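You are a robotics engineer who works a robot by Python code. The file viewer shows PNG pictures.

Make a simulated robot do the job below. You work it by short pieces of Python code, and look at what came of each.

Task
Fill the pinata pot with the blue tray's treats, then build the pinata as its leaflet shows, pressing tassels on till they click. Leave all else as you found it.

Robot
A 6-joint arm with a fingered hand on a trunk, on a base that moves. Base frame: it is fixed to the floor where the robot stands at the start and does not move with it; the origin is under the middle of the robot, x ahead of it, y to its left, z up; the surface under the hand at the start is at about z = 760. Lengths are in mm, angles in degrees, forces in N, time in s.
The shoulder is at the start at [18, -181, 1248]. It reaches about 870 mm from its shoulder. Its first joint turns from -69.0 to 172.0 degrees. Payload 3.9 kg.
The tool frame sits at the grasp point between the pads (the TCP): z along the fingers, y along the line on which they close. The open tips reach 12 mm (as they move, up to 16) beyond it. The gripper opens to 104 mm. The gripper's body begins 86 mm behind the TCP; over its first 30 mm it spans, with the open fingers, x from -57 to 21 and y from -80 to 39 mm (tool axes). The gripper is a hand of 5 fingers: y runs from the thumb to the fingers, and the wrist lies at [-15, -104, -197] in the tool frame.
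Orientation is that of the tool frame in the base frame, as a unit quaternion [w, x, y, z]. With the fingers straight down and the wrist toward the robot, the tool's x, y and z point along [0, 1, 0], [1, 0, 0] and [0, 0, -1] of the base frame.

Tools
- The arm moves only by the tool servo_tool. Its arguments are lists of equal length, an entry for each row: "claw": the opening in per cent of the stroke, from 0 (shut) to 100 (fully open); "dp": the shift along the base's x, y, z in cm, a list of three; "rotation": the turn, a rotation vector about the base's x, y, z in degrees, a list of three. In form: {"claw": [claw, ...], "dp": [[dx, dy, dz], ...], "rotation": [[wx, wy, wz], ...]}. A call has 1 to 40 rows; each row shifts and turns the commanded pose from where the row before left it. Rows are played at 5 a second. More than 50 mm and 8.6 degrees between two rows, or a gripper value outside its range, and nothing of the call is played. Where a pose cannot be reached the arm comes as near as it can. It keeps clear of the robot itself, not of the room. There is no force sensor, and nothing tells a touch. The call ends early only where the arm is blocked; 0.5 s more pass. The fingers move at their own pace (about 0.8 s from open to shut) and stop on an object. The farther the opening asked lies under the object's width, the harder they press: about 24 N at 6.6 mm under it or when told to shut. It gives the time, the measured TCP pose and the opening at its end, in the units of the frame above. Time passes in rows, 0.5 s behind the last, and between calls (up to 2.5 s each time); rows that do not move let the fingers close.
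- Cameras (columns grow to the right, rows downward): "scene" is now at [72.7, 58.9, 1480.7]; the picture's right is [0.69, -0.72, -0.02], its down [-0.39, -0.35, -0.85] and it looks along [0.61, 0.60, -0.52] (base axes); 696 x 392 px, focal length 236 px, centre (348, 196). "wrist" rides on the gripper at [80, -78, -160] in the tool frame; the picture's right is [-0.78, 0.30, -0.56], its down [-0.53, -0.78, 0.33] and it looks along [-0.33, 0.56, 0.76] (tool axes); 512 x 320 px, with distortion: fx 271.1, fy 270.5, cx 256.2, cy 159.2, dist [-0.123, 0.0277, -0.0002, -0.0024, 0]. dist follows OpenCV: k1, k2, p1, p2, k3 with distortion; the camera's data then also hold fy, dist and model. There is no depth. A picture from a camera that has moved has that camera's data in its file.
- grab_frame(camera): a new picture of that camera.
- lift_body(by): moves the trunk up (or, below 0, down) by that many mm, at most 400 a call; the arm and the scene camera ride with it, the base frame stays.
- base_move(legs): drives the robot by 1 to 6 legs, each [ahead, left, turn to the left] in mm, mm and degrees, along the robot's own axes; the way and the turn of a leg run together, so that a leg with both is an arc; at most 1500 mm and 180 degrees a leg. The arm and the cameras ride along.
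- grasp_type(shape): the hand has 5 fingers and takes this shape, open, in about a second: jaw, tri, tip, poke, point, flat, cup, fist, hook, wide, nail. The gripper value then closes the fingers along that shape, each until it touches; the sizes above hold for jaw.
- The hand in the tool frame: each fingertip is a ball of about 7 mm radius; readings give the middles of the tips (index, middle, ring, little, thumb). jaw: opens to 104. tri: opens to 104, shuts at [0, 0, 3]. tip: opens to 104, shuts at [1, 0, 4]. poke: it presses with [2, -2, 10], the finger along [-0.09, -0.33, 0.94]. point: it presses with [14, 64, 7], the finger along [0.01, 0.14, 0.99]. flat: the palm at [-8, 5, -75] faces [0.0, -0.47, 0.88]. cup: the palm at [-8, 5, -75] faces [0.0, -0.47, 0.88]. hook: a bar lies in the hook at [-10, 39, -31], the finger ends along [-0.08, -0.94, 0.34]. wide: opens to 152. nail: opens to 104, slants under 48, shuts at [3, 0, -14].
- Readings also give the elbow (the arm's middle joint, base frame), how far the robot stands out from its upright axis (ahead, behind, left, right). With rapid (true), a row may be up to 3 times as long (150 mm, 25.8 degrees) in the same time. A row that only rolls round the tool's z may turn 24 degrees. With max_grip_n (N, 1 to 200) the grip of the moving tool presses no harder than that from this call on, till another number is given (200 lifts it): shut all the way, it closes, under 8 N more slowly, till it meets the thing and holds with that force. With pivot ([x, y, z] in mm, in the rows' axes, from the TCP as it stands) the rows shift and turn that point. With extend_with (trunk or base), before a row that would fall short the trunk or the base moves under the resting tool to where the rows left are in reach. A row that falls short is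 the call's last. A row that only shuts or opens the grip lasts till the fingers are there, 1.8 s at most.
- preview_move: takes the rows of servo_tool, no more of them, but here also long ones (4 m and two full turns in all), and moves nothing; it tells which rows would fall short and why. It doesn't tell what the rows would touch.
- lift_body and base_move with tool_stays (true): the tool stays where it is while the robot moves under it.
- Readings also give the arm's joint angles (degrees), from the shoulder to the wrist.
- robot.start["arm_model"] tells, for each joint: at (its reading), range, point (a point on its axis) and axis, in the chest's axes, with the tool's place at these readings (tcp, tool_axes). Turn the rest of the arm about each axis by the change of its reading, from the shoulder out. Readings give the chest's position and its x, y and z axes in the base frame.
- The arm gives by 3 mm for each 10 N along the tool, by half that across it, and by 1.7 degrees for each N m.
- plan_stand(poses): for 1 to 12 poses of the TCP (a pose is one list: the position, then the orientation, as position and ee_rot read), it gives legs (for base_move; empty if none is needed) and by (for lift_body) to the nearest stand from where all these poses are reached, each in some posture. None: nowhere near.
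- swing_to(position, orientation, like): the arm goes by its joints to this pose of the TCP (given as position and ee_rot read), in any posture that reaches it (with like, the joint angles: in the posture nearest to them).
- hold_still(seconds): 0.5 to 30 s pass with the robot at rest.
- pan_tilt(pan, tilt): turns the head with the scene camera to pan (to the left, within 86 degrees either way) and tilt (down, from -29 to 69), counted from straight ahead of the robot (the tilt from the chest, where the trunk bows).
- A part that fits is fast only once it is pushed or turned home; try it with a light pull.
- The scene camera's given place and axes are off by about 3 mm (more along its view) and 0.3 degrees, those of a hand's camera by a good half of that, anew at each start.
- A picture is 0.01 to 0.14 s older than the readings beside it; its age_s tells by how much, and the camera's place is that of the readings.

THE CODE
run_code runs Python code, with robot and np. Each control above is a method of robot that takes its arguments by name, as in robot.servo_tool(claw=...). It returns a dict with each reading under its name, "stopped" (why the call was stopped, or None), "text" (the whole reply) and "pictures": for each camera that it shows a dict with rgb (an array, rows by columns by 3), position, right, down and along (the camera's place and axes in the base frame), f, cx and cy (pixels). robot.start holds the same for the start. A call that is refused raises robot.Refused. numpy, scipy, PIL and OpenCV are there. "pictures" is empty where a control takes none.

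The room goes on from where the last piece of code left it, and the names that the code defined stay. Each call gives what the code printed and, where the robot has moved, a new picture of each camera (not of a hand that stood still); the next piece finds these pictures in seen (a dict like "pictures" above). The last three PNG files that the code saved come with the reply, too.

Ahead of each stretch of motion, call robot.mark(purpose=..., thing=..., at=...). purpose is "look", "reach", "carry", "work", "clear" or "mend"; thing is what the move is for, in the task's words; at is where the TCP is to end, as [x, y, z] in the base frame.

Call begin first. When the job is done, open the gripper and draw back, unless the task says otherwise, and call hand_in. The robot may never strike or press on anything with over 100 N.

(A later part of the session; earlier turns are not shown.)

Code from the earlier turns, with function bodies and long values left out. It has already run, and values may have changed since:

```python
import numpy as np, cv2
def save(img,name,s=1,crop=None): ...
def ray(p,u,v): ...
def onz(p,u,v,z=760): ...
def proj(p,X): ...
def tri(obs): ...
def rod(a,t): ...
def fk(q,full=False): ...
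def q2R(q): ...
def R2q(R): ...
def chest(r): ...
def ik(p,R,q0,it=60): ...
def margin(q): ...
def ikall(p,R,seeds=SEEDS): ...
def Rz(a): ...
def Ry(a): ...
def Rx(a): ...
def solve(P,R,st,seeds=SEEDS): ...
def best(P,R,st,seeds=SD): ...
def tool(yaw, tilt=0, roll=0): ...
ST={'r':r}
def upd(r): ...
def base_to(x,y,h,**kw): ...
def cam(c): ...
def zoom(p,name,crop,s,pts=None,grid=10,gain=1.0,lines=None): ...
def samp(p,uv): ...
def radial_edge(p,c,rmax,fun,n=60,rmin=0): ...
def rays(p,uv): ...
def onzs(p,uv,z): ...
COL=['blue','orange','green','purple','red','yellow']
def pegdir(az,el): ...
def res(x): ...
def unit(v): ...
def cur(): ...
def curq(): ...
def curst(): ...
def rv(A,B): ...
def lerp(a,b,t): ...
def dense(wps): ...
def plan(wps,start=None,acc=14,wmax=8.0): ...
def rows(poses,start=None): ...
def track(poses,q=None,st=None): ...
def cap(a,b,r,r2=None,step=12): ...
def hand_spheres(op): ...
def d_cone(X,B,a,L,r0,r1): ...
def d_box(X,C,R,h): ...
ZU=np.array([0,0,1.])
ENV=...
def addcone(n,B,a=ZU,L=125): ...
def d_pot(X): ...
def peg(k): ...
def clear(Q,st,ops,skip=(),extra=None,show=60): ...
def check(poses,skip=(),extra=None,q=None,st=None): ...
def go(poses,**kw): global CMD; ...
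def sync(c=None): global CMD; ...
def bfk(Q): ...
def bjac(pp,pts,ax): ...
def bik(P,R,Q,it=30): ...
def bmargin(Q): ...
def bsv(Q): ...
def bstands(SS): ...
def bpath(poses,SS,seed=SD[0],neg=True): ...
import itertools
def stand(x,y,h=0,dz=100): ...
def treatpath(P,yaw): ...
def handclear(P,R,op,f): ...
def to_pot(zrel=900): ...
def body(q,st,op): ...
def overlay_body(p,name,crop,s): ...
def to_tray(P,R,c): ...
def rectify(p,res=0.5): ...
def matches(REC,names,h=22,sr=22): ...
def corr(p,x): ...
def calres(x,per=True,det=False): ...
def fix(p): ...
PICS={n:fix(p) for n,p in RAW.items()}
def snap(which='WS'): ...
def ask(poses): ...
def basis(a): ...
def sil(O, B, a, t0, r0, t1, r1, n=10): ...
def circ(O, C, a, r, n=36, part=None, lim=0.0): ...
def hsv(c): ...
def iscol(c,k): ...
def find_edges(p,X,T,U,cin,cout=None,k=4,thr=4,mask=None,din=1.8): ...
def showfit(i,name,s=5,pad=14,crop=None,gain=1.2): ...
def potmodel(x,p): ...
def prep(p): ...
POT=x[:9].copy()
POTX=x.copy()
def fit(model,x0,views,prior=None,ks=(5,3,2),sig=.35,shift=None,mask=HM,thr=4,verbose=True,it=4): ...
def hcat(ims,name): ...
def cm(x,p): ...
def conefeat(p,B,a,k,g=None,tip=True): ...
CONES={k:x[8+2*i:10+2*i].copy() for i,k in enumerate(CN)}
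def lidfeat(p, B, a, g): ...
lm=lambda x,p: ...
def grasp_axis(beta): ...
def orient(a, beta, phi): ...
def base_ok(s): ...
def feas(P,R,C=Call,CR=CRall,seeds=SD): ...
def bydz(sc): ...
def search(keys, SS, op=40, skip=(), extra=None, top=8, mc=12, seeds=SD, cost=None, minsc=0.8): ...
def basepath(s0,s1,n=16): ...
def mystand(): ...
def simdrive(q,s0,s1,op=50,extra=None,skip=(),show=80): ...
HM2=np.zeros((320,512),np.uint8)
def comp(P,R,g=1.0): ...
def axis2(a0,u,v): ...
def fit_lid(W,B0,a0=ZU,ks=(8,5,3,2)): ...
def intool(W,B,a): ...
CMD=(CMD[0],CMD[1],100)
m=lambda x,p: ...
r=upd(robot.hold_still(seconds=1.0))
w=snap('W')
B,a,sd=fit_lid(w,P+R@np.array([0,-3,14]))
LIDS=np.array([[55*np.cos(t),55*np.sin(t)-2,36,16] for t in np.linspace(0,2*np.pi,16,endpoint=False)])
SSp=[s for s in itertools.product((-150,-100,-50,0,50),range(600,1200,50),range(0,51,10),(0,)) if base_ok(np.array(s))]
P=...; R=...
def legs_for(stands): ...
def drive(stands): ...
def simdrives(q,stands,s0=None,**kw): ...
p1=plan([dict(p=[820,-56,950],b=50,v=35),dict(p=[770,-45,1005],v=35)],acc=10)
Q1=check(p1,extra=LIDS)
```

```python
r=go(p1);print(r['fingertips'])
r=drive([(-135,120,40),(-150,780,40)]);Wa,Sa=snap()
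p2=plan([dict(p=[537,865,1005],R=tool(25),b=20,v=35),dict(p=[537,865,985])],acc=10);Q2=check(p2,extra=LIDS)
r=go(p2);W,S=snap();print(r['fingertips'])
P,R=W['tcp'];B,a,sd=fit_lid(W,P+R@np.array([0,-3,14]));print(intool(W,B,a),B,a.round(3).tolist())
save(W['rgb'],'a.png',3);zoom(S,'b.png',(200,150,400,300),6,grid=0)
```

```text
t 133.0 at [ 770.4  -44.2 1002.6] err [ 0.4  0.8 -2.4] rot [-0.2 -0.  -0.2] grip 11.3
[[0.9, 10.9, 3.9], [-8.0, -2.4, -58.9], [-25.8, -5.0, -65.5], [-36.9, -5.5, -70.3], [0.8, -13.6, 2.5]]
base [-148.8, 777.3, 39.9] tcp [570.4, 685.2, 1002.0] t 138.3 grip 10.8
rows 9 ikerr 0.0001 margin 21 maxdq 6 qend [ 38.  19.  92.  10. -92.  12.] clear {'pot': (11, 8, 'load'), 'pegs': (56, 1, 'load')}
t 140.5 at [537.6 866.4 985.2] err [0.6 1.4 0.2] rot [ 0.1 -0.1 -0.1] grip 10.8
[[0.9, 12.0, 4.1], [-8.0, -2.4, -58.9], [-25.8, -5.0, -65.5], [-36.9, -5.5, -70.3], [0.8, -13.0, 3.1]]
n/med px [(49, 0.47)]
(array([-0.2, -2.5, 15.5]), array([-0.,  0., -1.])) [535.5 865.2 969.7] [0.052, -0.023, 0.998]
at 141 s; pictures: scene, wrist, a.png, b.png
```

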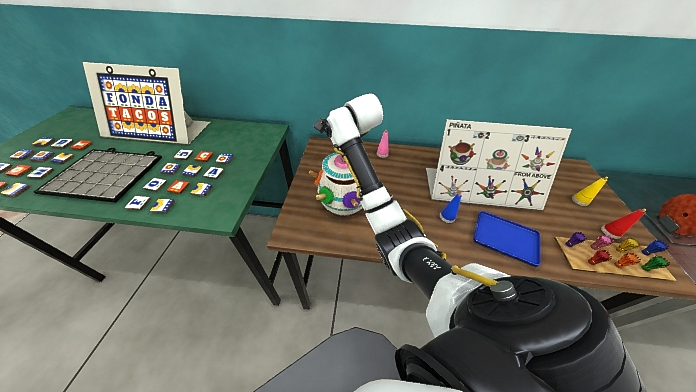

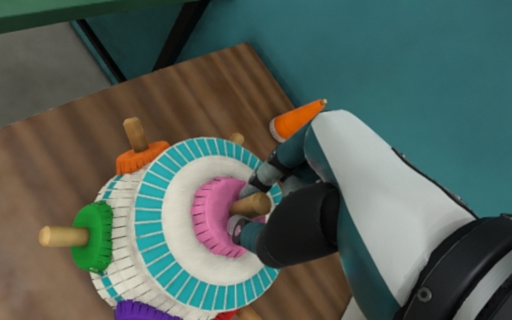

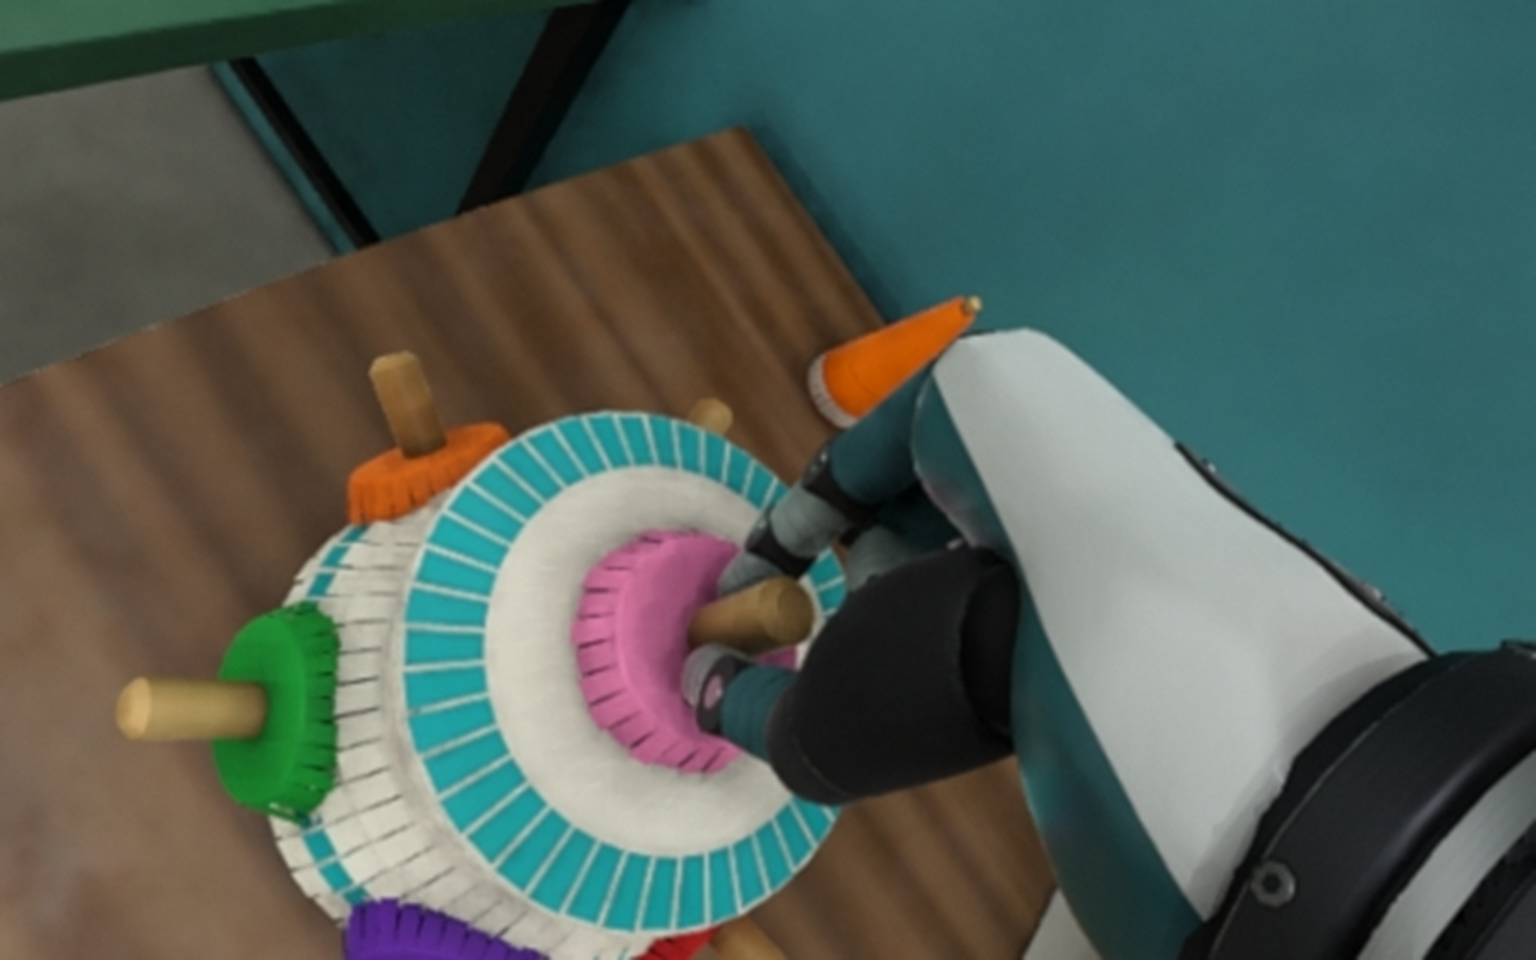

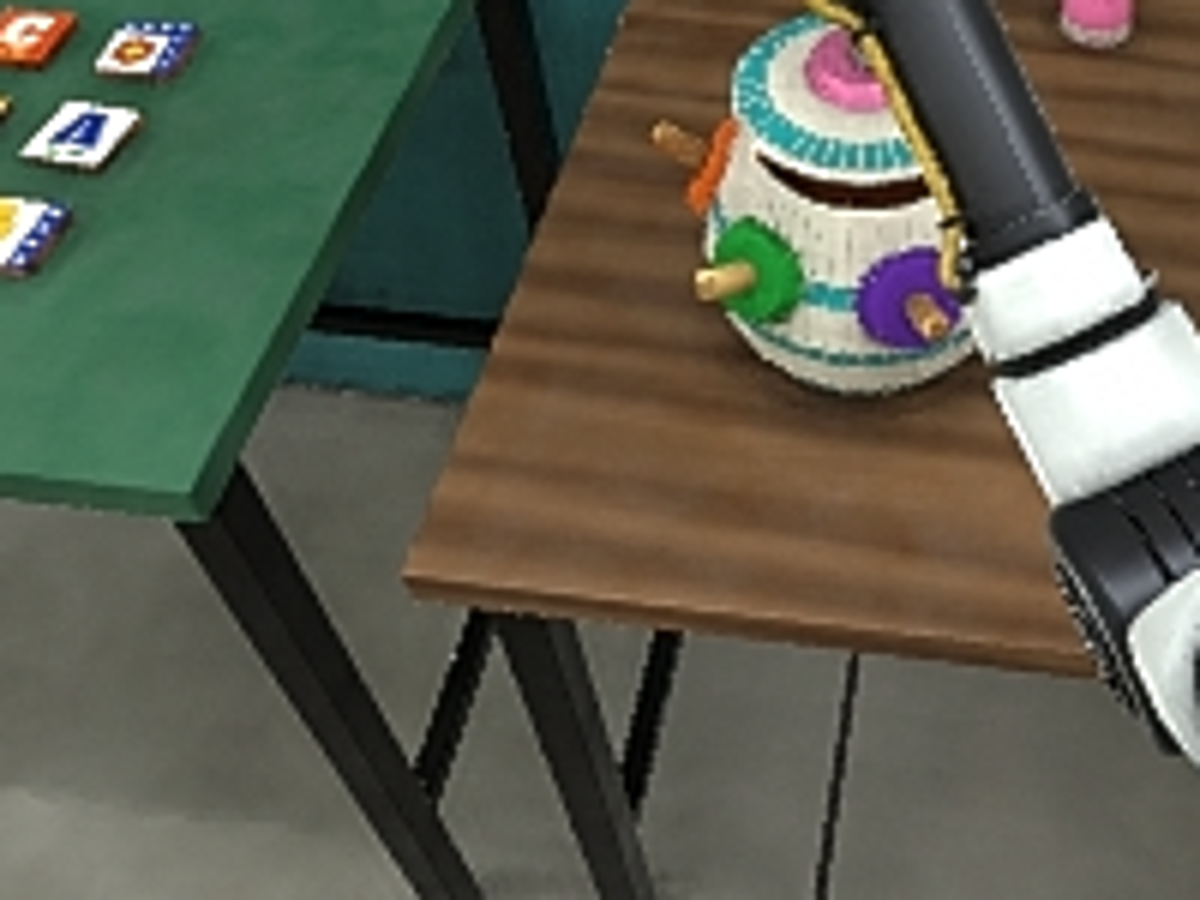

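```python
np.set_printoptions(precision=2)
print([(n,p['tcp'][0].round().tolist()) for n,p in PICS.items() if 'tcp' in p and n[0]=='W' and int(n[1:])>31])
def lidfeat2(p,B,a,g):
    L,rp,rro,ri,zi,ro,zo=g;O=p['position']
    F=[]
    X,T,U=circ(O,B-zi*a,a,ri,90);F.append((X,T,-U,'teal','white',2.0))
    X,T,U=circ(O,B-zo*a,a,ro,110);F.append((X,T,U,'teal',None,2.0))
    F.append((*circ(O,B,a,rro,20,'far',.1),'pink','white'))
    F.append((*sil(O,B,a,5,rp,L-3,rp,8),None,None))
    return F
```

```text
[('W32', [450.0, 470.0, 1070.0]), ('W33', [644.0, 21.0, 1069.0]), ('W34', [643.0, 21.0, 971.0]), ('W35', [828.0, -48.0, 858.0]), ('W36', [828.0, -49.0, 816.0]), ('W37', [828.0, -49.0, 817.0]), ('W38', [827.0, -48.0, 861.0]), ('W39', [827.0, -48.0, 861.0]), ('W40', [827.0, -48.0, 861.0]), ('W41', [826.0, -49.0, 820.0]), ('W42', [832.0, -54.0, 795.0]), ('W43', [831.0, -56.0, 794.0]), ('W44', [830.0, -54.0, 838.0]), ('W45', [829.0, -54.0, 852.0]), ('W46', [827.0, -58.0, 811.0]), ('W47', [827.0, -56.0, 811.0]), ('W48', [827.0, -56.0, 846.0]), ('W49', [827.0, -56.0, 846.0]), ('W50', [570.0, 685.0, 1002.0]), ('W51', [538.0, 866.0, 985.0])]
at 141 s; pictures: none, as the robot has not moved
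```

```python
grp={'W0':0,'W26':0,'W33':0,'W34':0,'W35':0,'W36':0,'W41':1,'W44':2,'W45':2}
VW=[dict(PICS[n],name=n) for n in grp]
m=lambda x,p:lidfeat2(p,np.r_[x[8+2*grp[p['name']]:10+2*grp[p['name']]],x[7]],ZU,x[:7])
x,sd=fit(m,np.r_[34,8,26.2,51.5,16.5,68,20,797,827,-49,829.7,-55.3,826.5,-56],VW,shift=(.5,.08),ks=(3,2,1.5),mask=HM2,prior=lambda x:np.array([(x[0]-34)/.1]));print(x,sd)
LG2=x[:7].copy();LZ=x[7];im=showfit(7,None,5)
def fit_lid(Ws,B0,a0=ZU,ks=(5,3,2,1.5)):
    m=lambda x,p:lidfeat2(p,x[:3],axis2(a0,x[3],x[4]),LG2)
    x,sd=fit(m,np.r_[B0,0,0],Ws,ks=ks,mask=HM2);return x[:3],axis2(a0,x[3],x[4]),sd
B,a,sd=fit_lid([W],B);print(B,a.round(3).tolist(),sd,intool(W,B,a));hcat([im,showfit(0,None,5)],'a.png')
def potfeat(p,pose,which=COL,rim=False,ros=True):
    cx,cy,dz,az=pose;_,_,zr,rr,_,el,rb,zb,L,rp,rro=POTX;O=p['position'];F=[]
    if rim: F.append((*circ(O,np.array([cx,cy,zr+dz]),ZU,rr,48),'clay','white'))
    for k in which:
        i=COL.index(k);a=pegdir(az+60*i,el);B=np.array([cx,cy,zb+dz])+rb*pegdir(az+60*i,0);fr=unit(p.get('O0',O)-peg(k)[0])@a>0
        F.append((*sil(O,B,a,8,rp,L-4,rp,8),'wood',None))
        if ros: F.append((*circ(O,B,a,rro,18,'far' if fr else 'near',.2),k,None))
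        X,T,U=circ(O,B+L*a,a,rp-1.5,3,'far' if fr else 'near',1.2);F.append((X,T,U*.3+a,'wood',None))
    return F
POSE=np.array([POTX[0],POTX[1],0,POTX[4]])
for w,wh,rim in ((Wa,COL,True),(W,['green','orange'],False)):
    w['O0']=w['position'];x,sd=fit(lambda x,p:potfeat(p,x,wh,rim),POSE,[w],ks=(4,2,2),mask=HM2,prior=lambda x:(x-POSE)/[3,3,1,.5]);print(x,sd)
showfit(0,'b.png',5)
```

```text
n/med px [(213, 0.13), (92, 0.14), (211, 0.13), (164, 0.14), (154, 0.16), (112, 0.22), (103, 0.23), (136, 0.2), (131, 0.14)]
[ 34.     7.72  26.44  52.12  17.29  69.28  20.36 796.37 828.25 -49.24 830.48 -55.98 826.75 -56.79] [0.1  0.06 0.26 0.1  0.5  0.13 0.5  0.7  0.47 0.35 0.61 0.6  0.45 0.44]
n/med px [(102, 0.23)]
[536.2  865.06 969.31] [0.011, 0.003, 1.0] [0.12 0.08 0.33 0.27 0.42] (array([-0.64, -1.87, 15.89]), array([-0.  ,  0.01, -1.  ]))
n/med px [(123, 0.13)]
[534.39 862.73   0.15  24.56] [0.13 0.12 0.28 0.05]
n/med px [(66, 0.2)]
[535.9  862.85  -0.91  24.86] [0.18 0.15 0.46 0.1 ]
at 141 s; pictures: a.png, b.png
```

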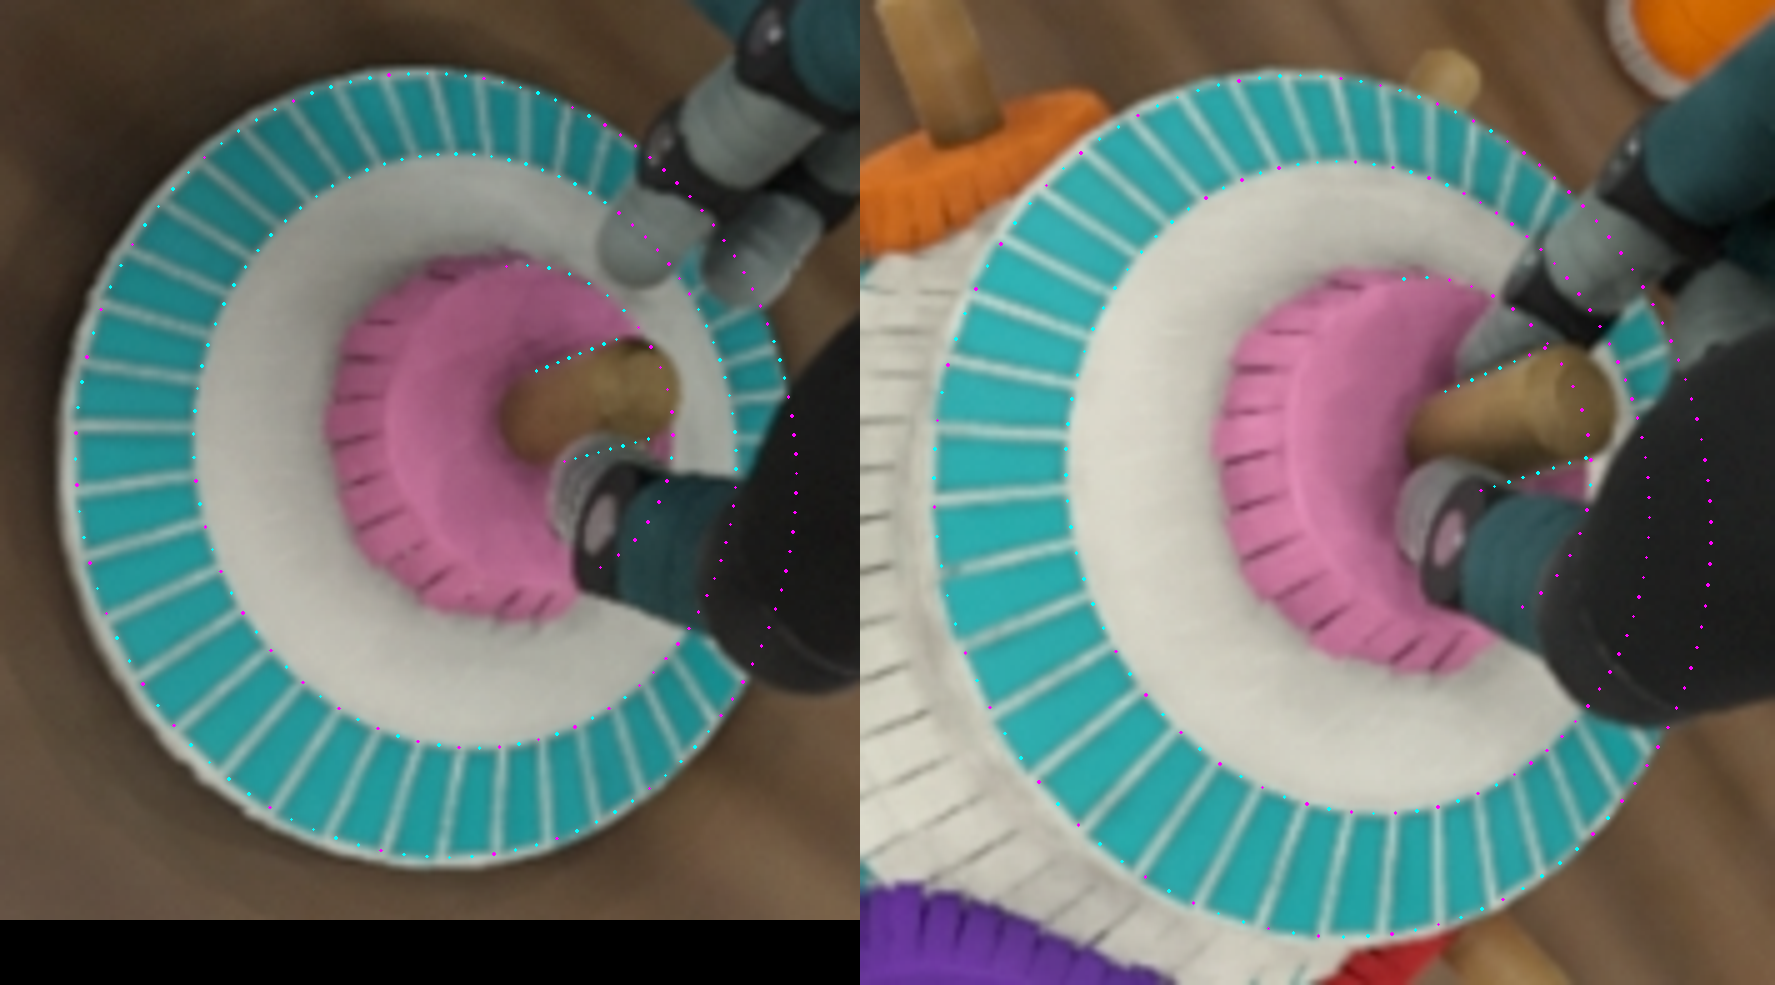

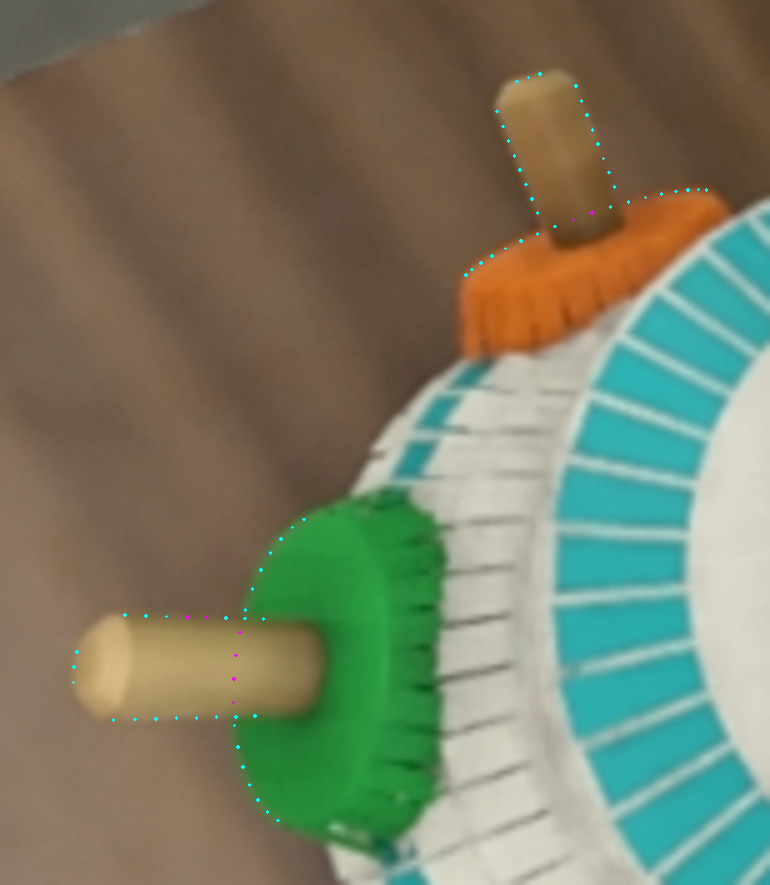

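```python
P0=CMD[0]+[-.5,-2.3,0]
def lidnow():
    W=snap('W');P,R=W['tcp'];B,a,sd=fit_lid([W],P+R@np.array([-.6,-1.9,15]));print('lid',B,a.round(3).tolist(),'in tool',intool(W,B,a)[0]);return W
r=go(plan([dict(p=P0+[0,0,-10],b=3,v=10),dict(p=P0+[0,0,-24],v=5)]));W=lidnow()
r=go(plan([dict(p=P0+[0,0,-31],v=3)]));W=lidnow();print(r['fingertips']);showfit(0,'a.png',4)
```

```text
t 141.9 at [536.3 863.6 960.4] err [-0.2  0.9 -0.6] rot [ 0.1  -0.06 -0.09] grip 10.8
n/med px [(113, 0.2)]
lid [534.42 864.6  945.64] [0.012, -0.001, 1.0] in tool [ 1.68 -1.3  14.76]
t 142.6 at [536.9 863.2 960. ] err [0.4 0.5 6. ] rot [ 0.26 -0.44 -0.09] grip 10.9
n/med px [(101, 0.17)]
lid [534.5  863.   944.87] [-0.005, 0.005, 1.0] in tool [ 0.81 -2.4  15.11]
[[1.0, 11.3, 4.6], [-8.0, -2.4, -58.9], [-25.8, -5.0, -65.5], [-36.9, -5.5, -70.3], [0.8, -13.0, 3.1]]
at 143 s; pictures: scene, wrist, a.png
```

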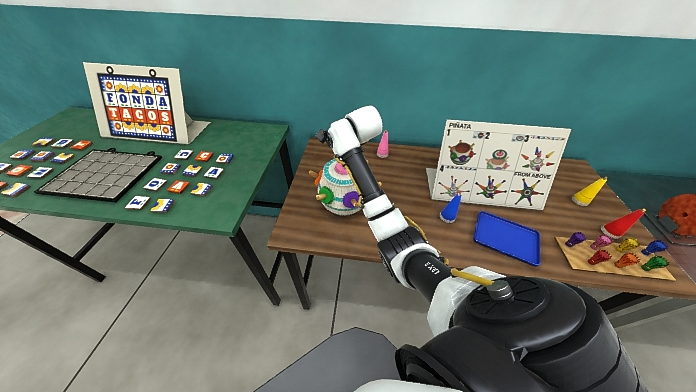

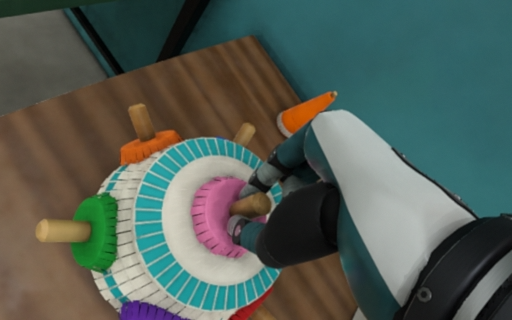

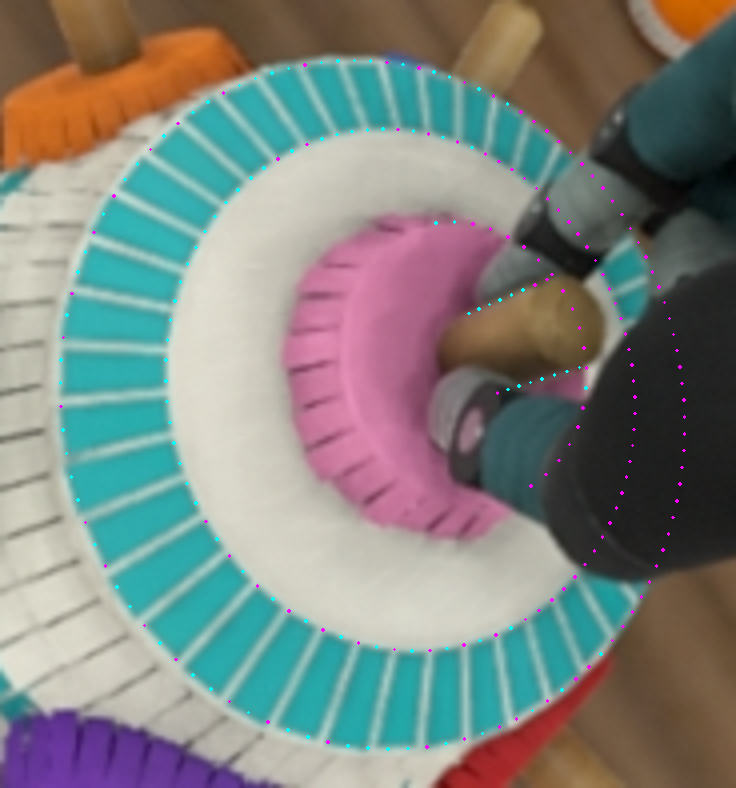

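```python
robot.mark(purpose='work',thing="pinata lid, tried with a light pull",at=[536,863,963])
r=go(plan([dict(p=P0+[0,0,-21],v=4)]));W=lidnow();print(r['fingertips'])
W['O0']=W['position'];x,sd=fit(lambda x,p:potfeat(p,x,['green','orange','blue'],False),POSE,[W],ks=(4,2,2),mask=HM2,prior=lambda x:(x-POSE)/[3,3,3,.5]);print(x,sd)
```

```text
t 143.7 at [536.8 863.5 965. ] err [0.3 0.8 1. ] rot [ 0.12  0.19 -0.09] grip 10.8
n/med px [(106, 0.2)]
lid [534.12 863.05 948.51] [0.012, 0.006, 1.0] in tool [ 0.66 -2.59 16.5 ]
[[1.3, 11.6, 4.1], [-8.0, -2.4, -58.9], [-25.8, -5.0, -65.5], [-36.9, -5.5, -70.3], [0.8, -13.0, 3.1]]
n/med px [(81, 0.21)]
[534.79 862.46  -1.33  24.73] [0.14 0.1  0.37 0.07]
at 144 s; pictures: scene, wrist
```

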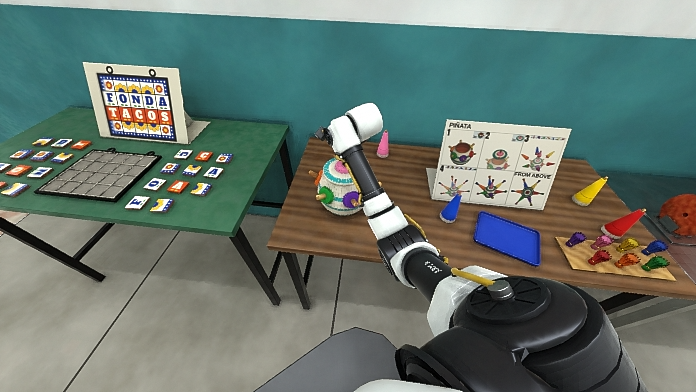

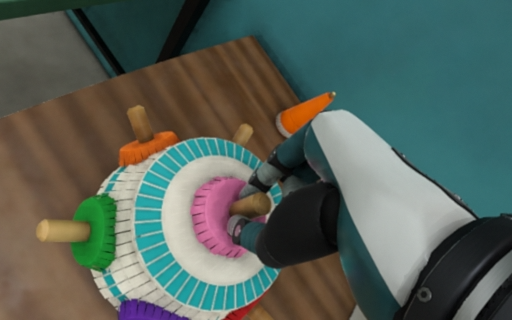

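```python
def rimm(x,p):
    O=p['position'];F=potfeat(p,[x[0],x[1],0,POTX[4]])
    F.append((*circ(O,np.array([x[0],x[1],x[2]]),ZU,x[3],30,'near',.3),'clay','white'))
    F.append((*circ(O,np.array([x[0],x[1],x[4]]),ZU,x[5],30,'far',.3),'clay','white'))
    F.append((*circ(O,np.array([x[0],x[1],x[6]]),ZU,x[7],30,'far',.7),'white',None,1.25))
    return F
VW=[dict(PICS[n],O0=PICS[n]['position']) for n in ('W2','W3','W4','W8','W9','W30','W31','W50','S1','S2','S0')]
x,sd=fit(rimm,[535.5,862.75,915.7,62.7,915.7,62.7,916,67],VW,shift=(.6,.1),ks=(2,1.5),mask=HM2);print(x,sd)
hcat([showfit(2,None,6),showfit(8,None,10)],'a.png')
hcat([zoom(PICS['W26'],None,(420,135,482,200),12,grid=0,gain=1.6,lines=[proj(PICS['W26'],circ(PICS['W26']['position'],np.array([828.25,-49.24,z]),ZU,r_,30,'near',0)[0]) for z,r_ in ((768.7,70.3),(760.8,61))]),zoom(PICS['W26'],None,(420,135,482,200),12,grid=0,gain=1.6)],'b.png')
```

```text
n/med px [(279, 0.13), (248, 0.15), (268, 0.14), (117, 0.14), (102, 0.13), (250, 0.18), (160, 0.11), (137, 0.13), (245, 0.18), (247, 0.17), (229, 0.19)]
[535.12 862.89 916.02  62.68 915.44  62.82 917.77  66.69] [0.26 0.26 0.2  0.06 0.33 0.19 0.52 0.37]
at 144 s; pictures: b.png
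```

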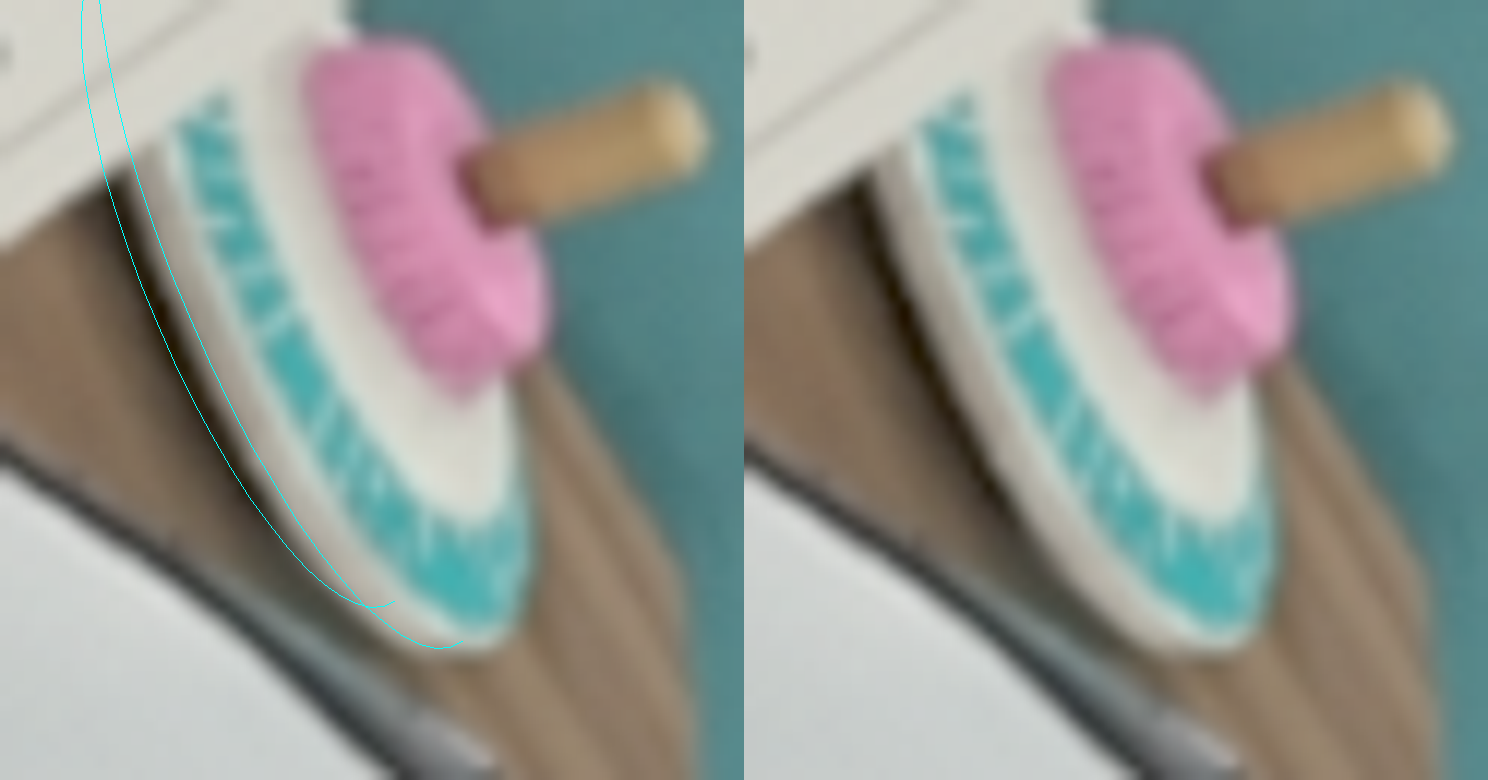

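```python
robot.mark(purpose='work',thing="pinata lid, pressed into the mouth",at=[536,863,960])
r=go(plan([dict(p=P0+[0,0,-35],v=4)]));W=lidnow();print(r['fingertips'])
W['O0']=W['position'];x,sd=fit(lambda x,p:potfeat(p,x,['green','orange','blue'],False),POSE,[W],ks=(4,2,2),mask=HM2,prior=lambda x:(x-POSE)/[3,3,3,.5]);print(x,sd)
```

```text
t 144.6 at [535.9 863.  958.5] err [-0.6  0.3  8.5] rot [ 0.42 -0.4  -0.09] grip 11.0
n/med px [(105, 0.19)]
lid [535.59 862.75 943.75] [-0.008, 0.004, 1.0] in tool [-0.15 -0.53 14.75]
[[1.0, 10.6, 4.7], [-8.0, -2.4, -58.9], [-25.8, -5.0, -65.5], [-36.9, -5.5, -70.3], [0.8, -13.0, 3.1]]
n/med px [(84, 0.24)]
[536.74 862.23  -0.22  24.73] [0.14 0.1  0.37 0.07]
at 145 s; pictures: scene, wrist
```

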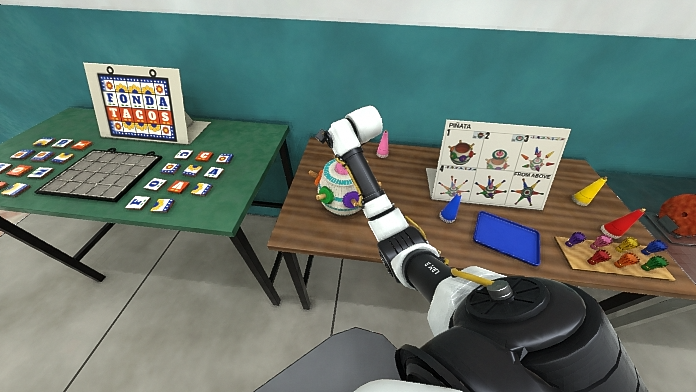

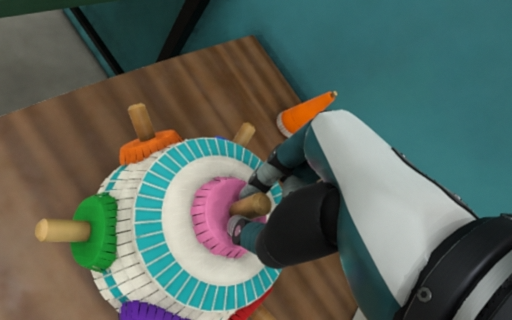

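```python
r=go(plan([dict(p=P0+[0,0,-23],v=5)]));W=lidnow();print(r['fingertips'])
W['O0']=W['position'];x,sd=fit(lambda x,p:potfeat(p,x,['green','orange','blue'],False),POSE,[W],ks=(4,2,2),mask=HM2,prior=lambda x:(x-POSE)/[3,3,3,.5]);print(x,sd)
```

```text
t 145.7 at [537.7 862.5 961.8] err [ 1.2 -0.2 -0.2] rot [ 0.1  -0.06 -0.09] grip 11.0
n/med px [(109, 0.2)]
lid [534.93 863.73 946.42] [0.01, 0.003, 1.0] in tool [ 2.27 -2.02 15.38]
[[0.8, 12.5, 4.4], [-8.0, -2.4, -58.9], [-25.8, -5.0, -65.5], [-36.9, -5.5, -70.3], [0.8, -13.0, 3.1]]
n/med px [(82, 0.22)]
[534.98 863.39   0.08  24.77] [0.14 0.1  0.38 0.07]
at 146 s; pictures: scene, wrist
```

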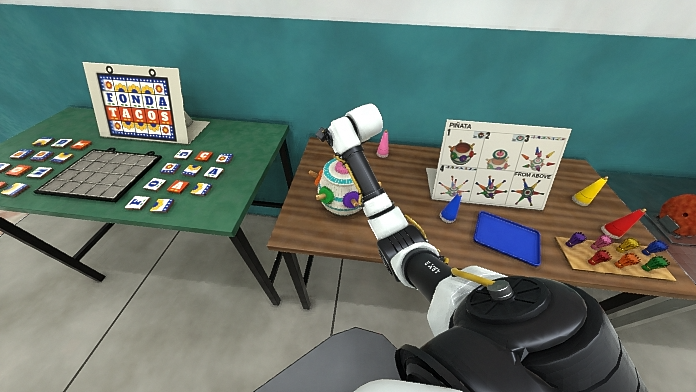

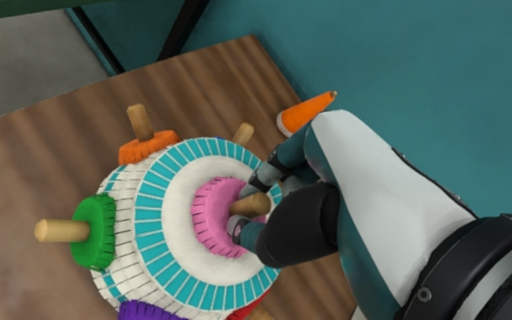

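```python
r=go(plan([dict(p=P0+[0,0,-27],v=4)]))
robot.mark(purpose='clear',thing="pinata lid",at=[540,865,1020])
r=go([(CMD[0],CMD[1],50)]);W=lidnow()
W['O0']=W['position'];x,sd=fit(lambda x,p:potfeat(p,x,['green','orange','blue'],False),POSE,[W],ks=(4,2,2),mask=HM2,prior=lambda x:(x-POSE)/[3,3,3,.5]);print(x,sd)
np.set_printoptions(precision=1)
ENV['pot']=lambda X:np.minimum(d_pot(X),np.minimum(d_cone(X,np.array([POT[0],POT[1],916]),ZU,14,70,68),np.minimum(d_cone(X,np.array([POT[0],POT[1],930]),ZU,15,30,27),d_cone(X,np.array([POT[0],POT[1],940]),ZU,39,8,8))))
def hand_spheres(op,shape='tri'):
    h=op/2+7;S=[]
    for x in (9,-9):
        tip=np.array([x,h,3.5]);mid=np.array([x,0.55*h+30,-30]);kn=np.array([x+1,38,-66])
        S+= [cap(tip,mid,7.5,10,6),cap(mid,kn,10,13,8),cap(kn,[x*.8-3,-25,-108],15,20)]
    for x,y,z in ((-26,-6,-58),(-38,-7,-64)):
        mid=np.array([x-3,22,z+24]);kn=np.array([x-6,32,-70]);S+=[cap([x,y,z],mid,7.5,10,6),cap(mid,kn,10,13,8),cap(kn,[x*.8-3,-25,-108],14,20)]
    tip=np.array([0,-h,3]);mid=np.array([2,-0.5*h-25,-35])
    S+=[cap(tip,mid,7.5,12,6),cap(mid,[3,-35,-90],13,19,8)]
    S+=[cap([-15,-45,-118],[-15,-104,-197],36,42),cap([20,-85,-175],[80,-82,-168],13,13),np.array([[83,-82,-168,24]])]
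    return np.vstack(S)
SSo=[s for s in itertools.product((0,30,60,90),range(600,1300,50),range(0,61,10),(0,)) if base_ok(np.array(s))]
for k in ('orange','pink'):
  for yaw in (-30,0,30):
    P=np.array([*CONES[k],832]);R=tool(yaw)
    for o in search([(P,R),(P+[0,0,80],R),(P+[-40,0,190],R)],SSo,skip=('c_'+k,),top=2,cost=lambda s:s[0]/400+abs(s[2]-30)/200): print(k,yaw,o)
```

```text
t 146.4 at [536.2 862.6 959.2] err [-0.3 -0.1  1.2] rot [ 0.1  -0.06 -0.09] grip 11.0
t 147.9 at [537.5 862.6 959.6] err [ 1.  -0.1  1.6] rot [ 0.1  -0.06 -0.09] grip 53.0
n/med px [(109, 0.16)]
lid [534.96 863.54 945.03] [-0.007, 0.007, 1.0] in tool [ 1.9  -1.93 14.57]
n/med px [(82, 0.21)]
[535.6  862.63   0.29  24.75] [0.14 0.1  0.36 0.07]
orange 0 (1.03, 1.33, (60, 750, 60, 0), [35, 34, 51, 2, -61, 46], {'wall': 42, 'pot': 28})
orange 0 (1.0, 1.22, (30, 800, 60, 0), [35, 39, 45, 8, -56, 41], {'wall': 42, 'pot': 17})
orange 30 (1.28, 1.76, (90, 800, 50, 0), [31, 33, 63, 24, -59, 6], {'wall': 34, 'pot': 40})
orange 30 (1.28, 1.64, (90, 750, 50, 0), [39, 27, 55, 18, -58, 6], {'wall': 34, 'pot': 43})
pink -30 (0.92, 1.15, (90, 800, 30, 0), [49, 13, 38, -22, -64, 58], {'wall': 45, 'pot': 49})
pink -30 (0.92, 1.09, (30, 850, 50, 0), [34, 42, 42, 3, -62, 60], {'wall': 45})
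pink 0 (1.36, 1.56, (60, 800, 40, 0), [37, 31, 52, 9, -57, 26], {'wall': 44})
pink 0 (1.36, 1.56, (60, 850, 40, 0), [33, 36, 55, 16, -57, 24], {'wall': 44})
pink 30 (1.33, 1.62, (90, 700, 40, 0), [38, 26, 57, 24, -59, -4], {'wall': 35})
pink 30 (1.33, 1.78, (90, 750, 40, 0), [33, 32, 61, 31, -60, -6], {'wall': 35})
at 148 s; pictures: scene, wrist
```

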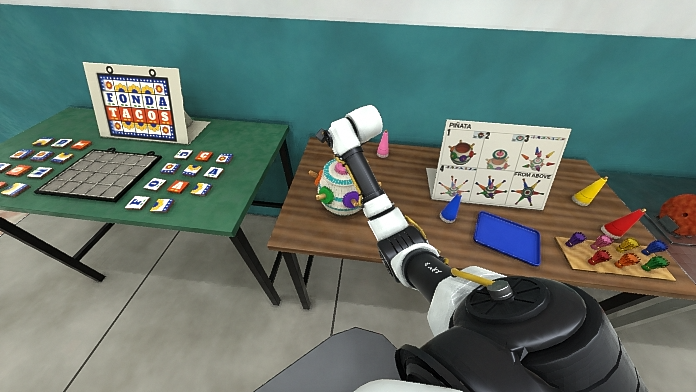

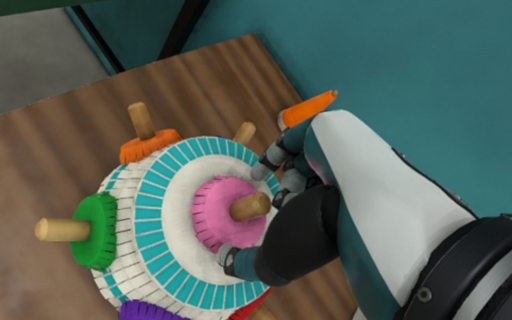

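```python
LIDP=np.array([535.2,863.4,944.7])
W0=PICS['W0'];S1=PICS['S1']
TA={'purple':[(S1,358,221.3),(PICS['S33'],349.3,285.3)],'pink':[(S1,383.8,226.2),(W0,5,211.5)],'yellow':[(S1,410.5,232.3),(W0,65.5,243)],'blue':[(S1,438,238.7),(W0,124,270)],'red':[(S1,366.6,241.2),(PICS['S8'],482,227)],'orange':[(S1,394,247),(W0,2,275)],'green':[(S1,422.3,253.7),(W0,68,303.5)]}
TAS={}
for k,o in TA.items():
    X=onz(*o[0],825);TAS[k]=X;print(k,tri(o)[0],X)
hcat([zoom(PICS['W15'],None,(340,50,420,155),9,gain=1.3),zoom(PICS['W20'],None,(350,60,435,170),9,gain=1.3)],'a.png')
hcat([zoom(PICS['W25'],None,(300,255,370,320),10,gain=1.5),zoom(W0,None,(0,185,150,320),6,gain=1.3)],'b.png')
```

```text
purple [437.3  81.6 820.9] [434.4  82.2 825. ]
pink [444.2   3.7 813.1] [437.3   3.9 825. ]
yellow [442.1 -75.6 816.4] [436.8 -75.  825. ]
blue [ 442.9 -156.3  813.1] [ 436.  -153.5  825. ]
red [383.1  43.9 816.4] [376.8  43.4 825. ]
orange [383.6 -36.2 814.6] [378.8 -34.9 825. ]
green [ 382.4 -114.9  817.3] [ 378.7 -113.3  825. ]
at 148 s; pictures: a.png, b.png
```

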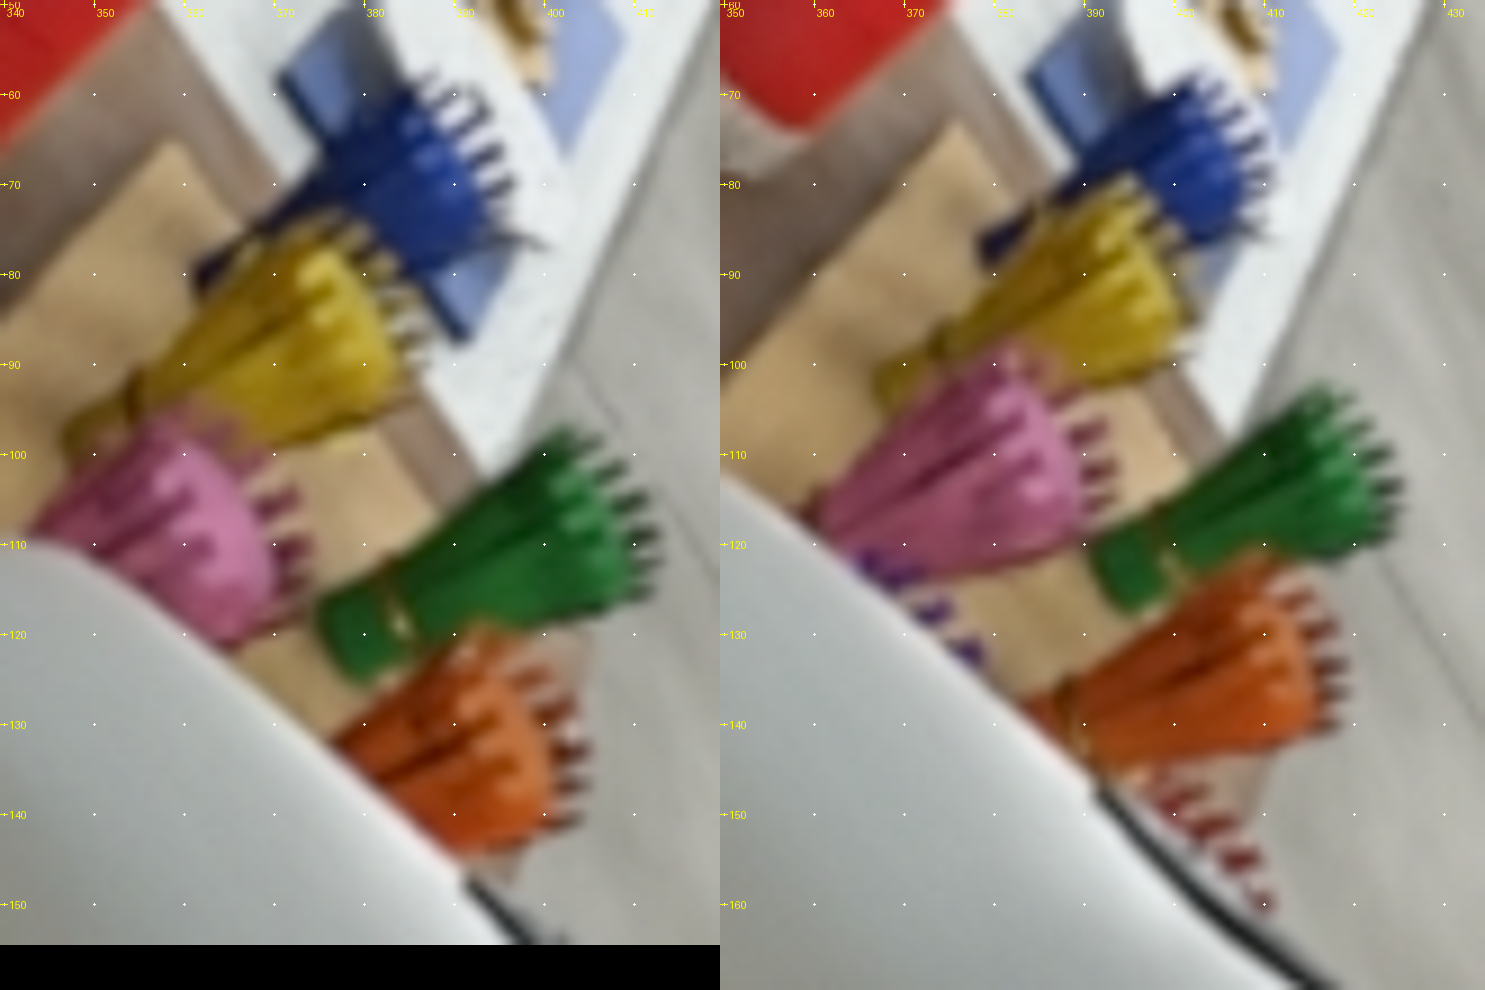

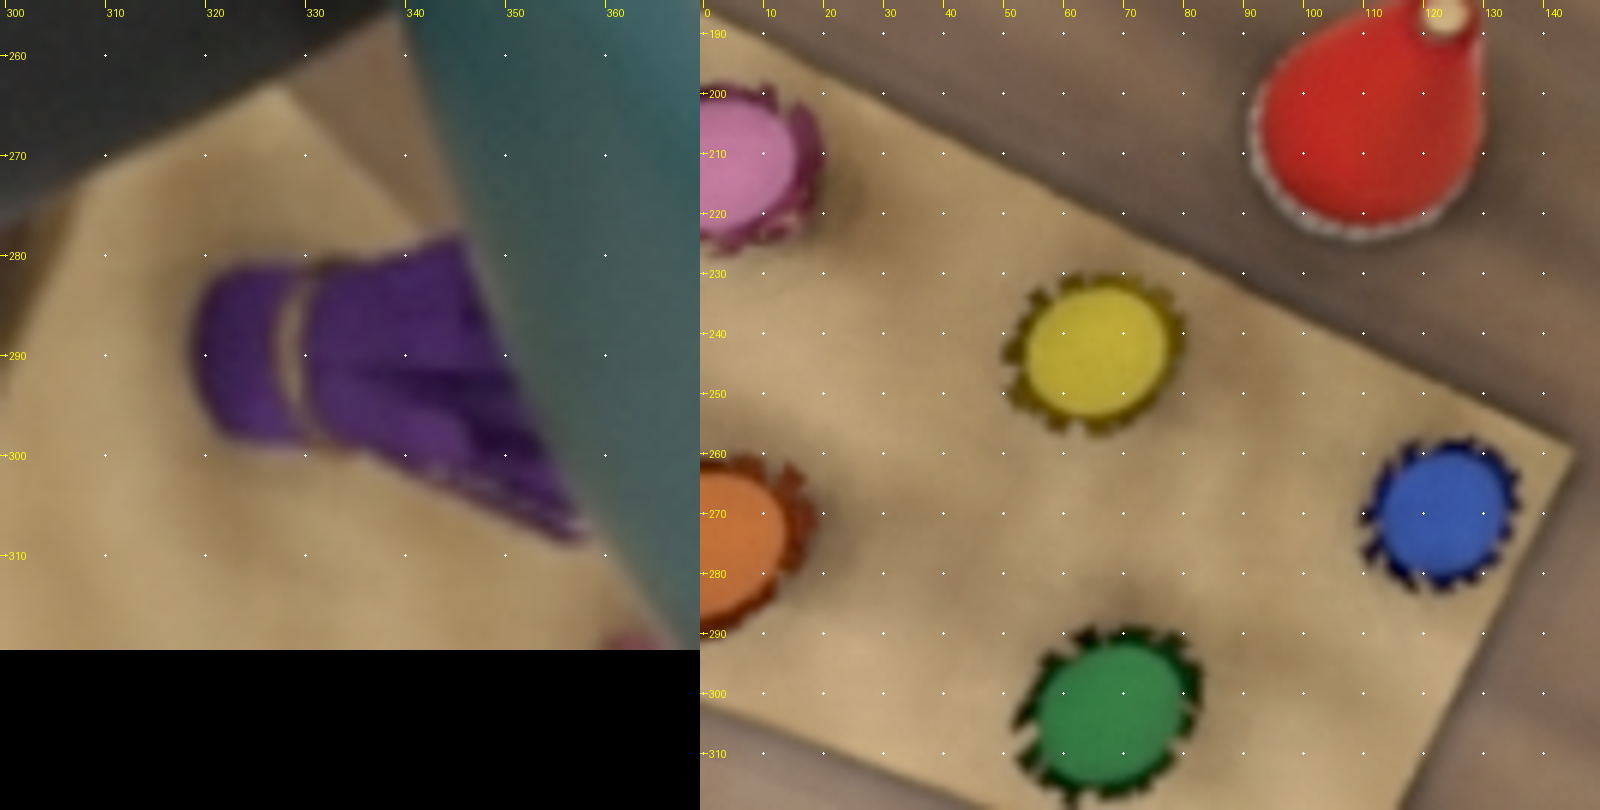

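```python
def along_axis(p,u,v,xy):
    o,d=ray(p,u,v);t=((np.array(xy)-o[:2])@d[:2])/(d[:2]@d[:2]);X=o+t*d;return X,t
for n,p,xy,pts in (('green',PICS['W15'],(382.5,-115),[(378.5,120),(383,116.3),(405.5,109)]),('green',PICS['W20'],(382.5,-115),[(393.5,122.5),(398.7,120),(420,112)]),('purple',PICS['W25'],(442,83),[(324,290),(333,290)])):
    print(n,[(along_axis(p,u,v,xy)[0].round(1).tolist(),round(along_axis(p,u,v,xy)[1])) for u,v in pts])
def dist3(p,a,b,xy):
    X,t=along_axis(p,*(np.add(a,b)/2),xy);return np.arccos(ray(p,*a)[1]@ray(p,*b)[1])*t
print('collar',dist3(PICS['W25'],(325,280.7),(325,299.2),(442,83)),dist3(PICS['W15'],(375.5,115.7),(381.5,125),(382.5,-115)),'skirt',dist3(PICS['W15'],(399.5,99),(409,117),(382.5,-115)))
print('top',np.linalg.norm(onz(W0,54,245,815)-onz(W0,77.5,240,815)),np.linalg.norm(onz(W0,66,231.7,815)-onz(W0,65,254,815)),np.linalg.norm(onz(W0,50.5,245,817)-onz(W0,80,240,817)))
print('board',tri([(W0,145,260),(PICS['W15'],358.5,65),(PICS['W20'],376,73)]),tri([(PICS['W25'],327.5,263),(S1,352,217)]),onz(S1,342,251.5,768),onz(S1,442.5,276.5,768))
```

```text
green [([382.9, -115.1, 768.2], 490), ([385.1, -115.8, 778.0], 487), ([379.9, -114.2, 815.8], 473)]
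green [([385.5, -115.9, 767.5], 550), ([385.6, -115.9, 778.2], 547), ([382.5, -115.0, 817.8], 534)]
purple [([443.3, 83.8, 764.5], 344), ([443.5, 84.0, 778.0], 335)]
collar 20.135817836651757 18.527953112728834 skirt 31.82161656672284
top 26.60130508145404 27.608120735540602 33.01092670454046
board (array([ 472.4, -184.4,  765.4]), [[0.4, -0.6], [-0.1, -0.2], [0.3, 0.6]]) (array([464.9, 108.8, 782.9]), [[2.1, -2.7], [-0.1, 1.1]]) [352.  111.1 768. ] [ 351.5 -185.7  768. ]
at 148 s; pictures: none, as the robot has not moved
```

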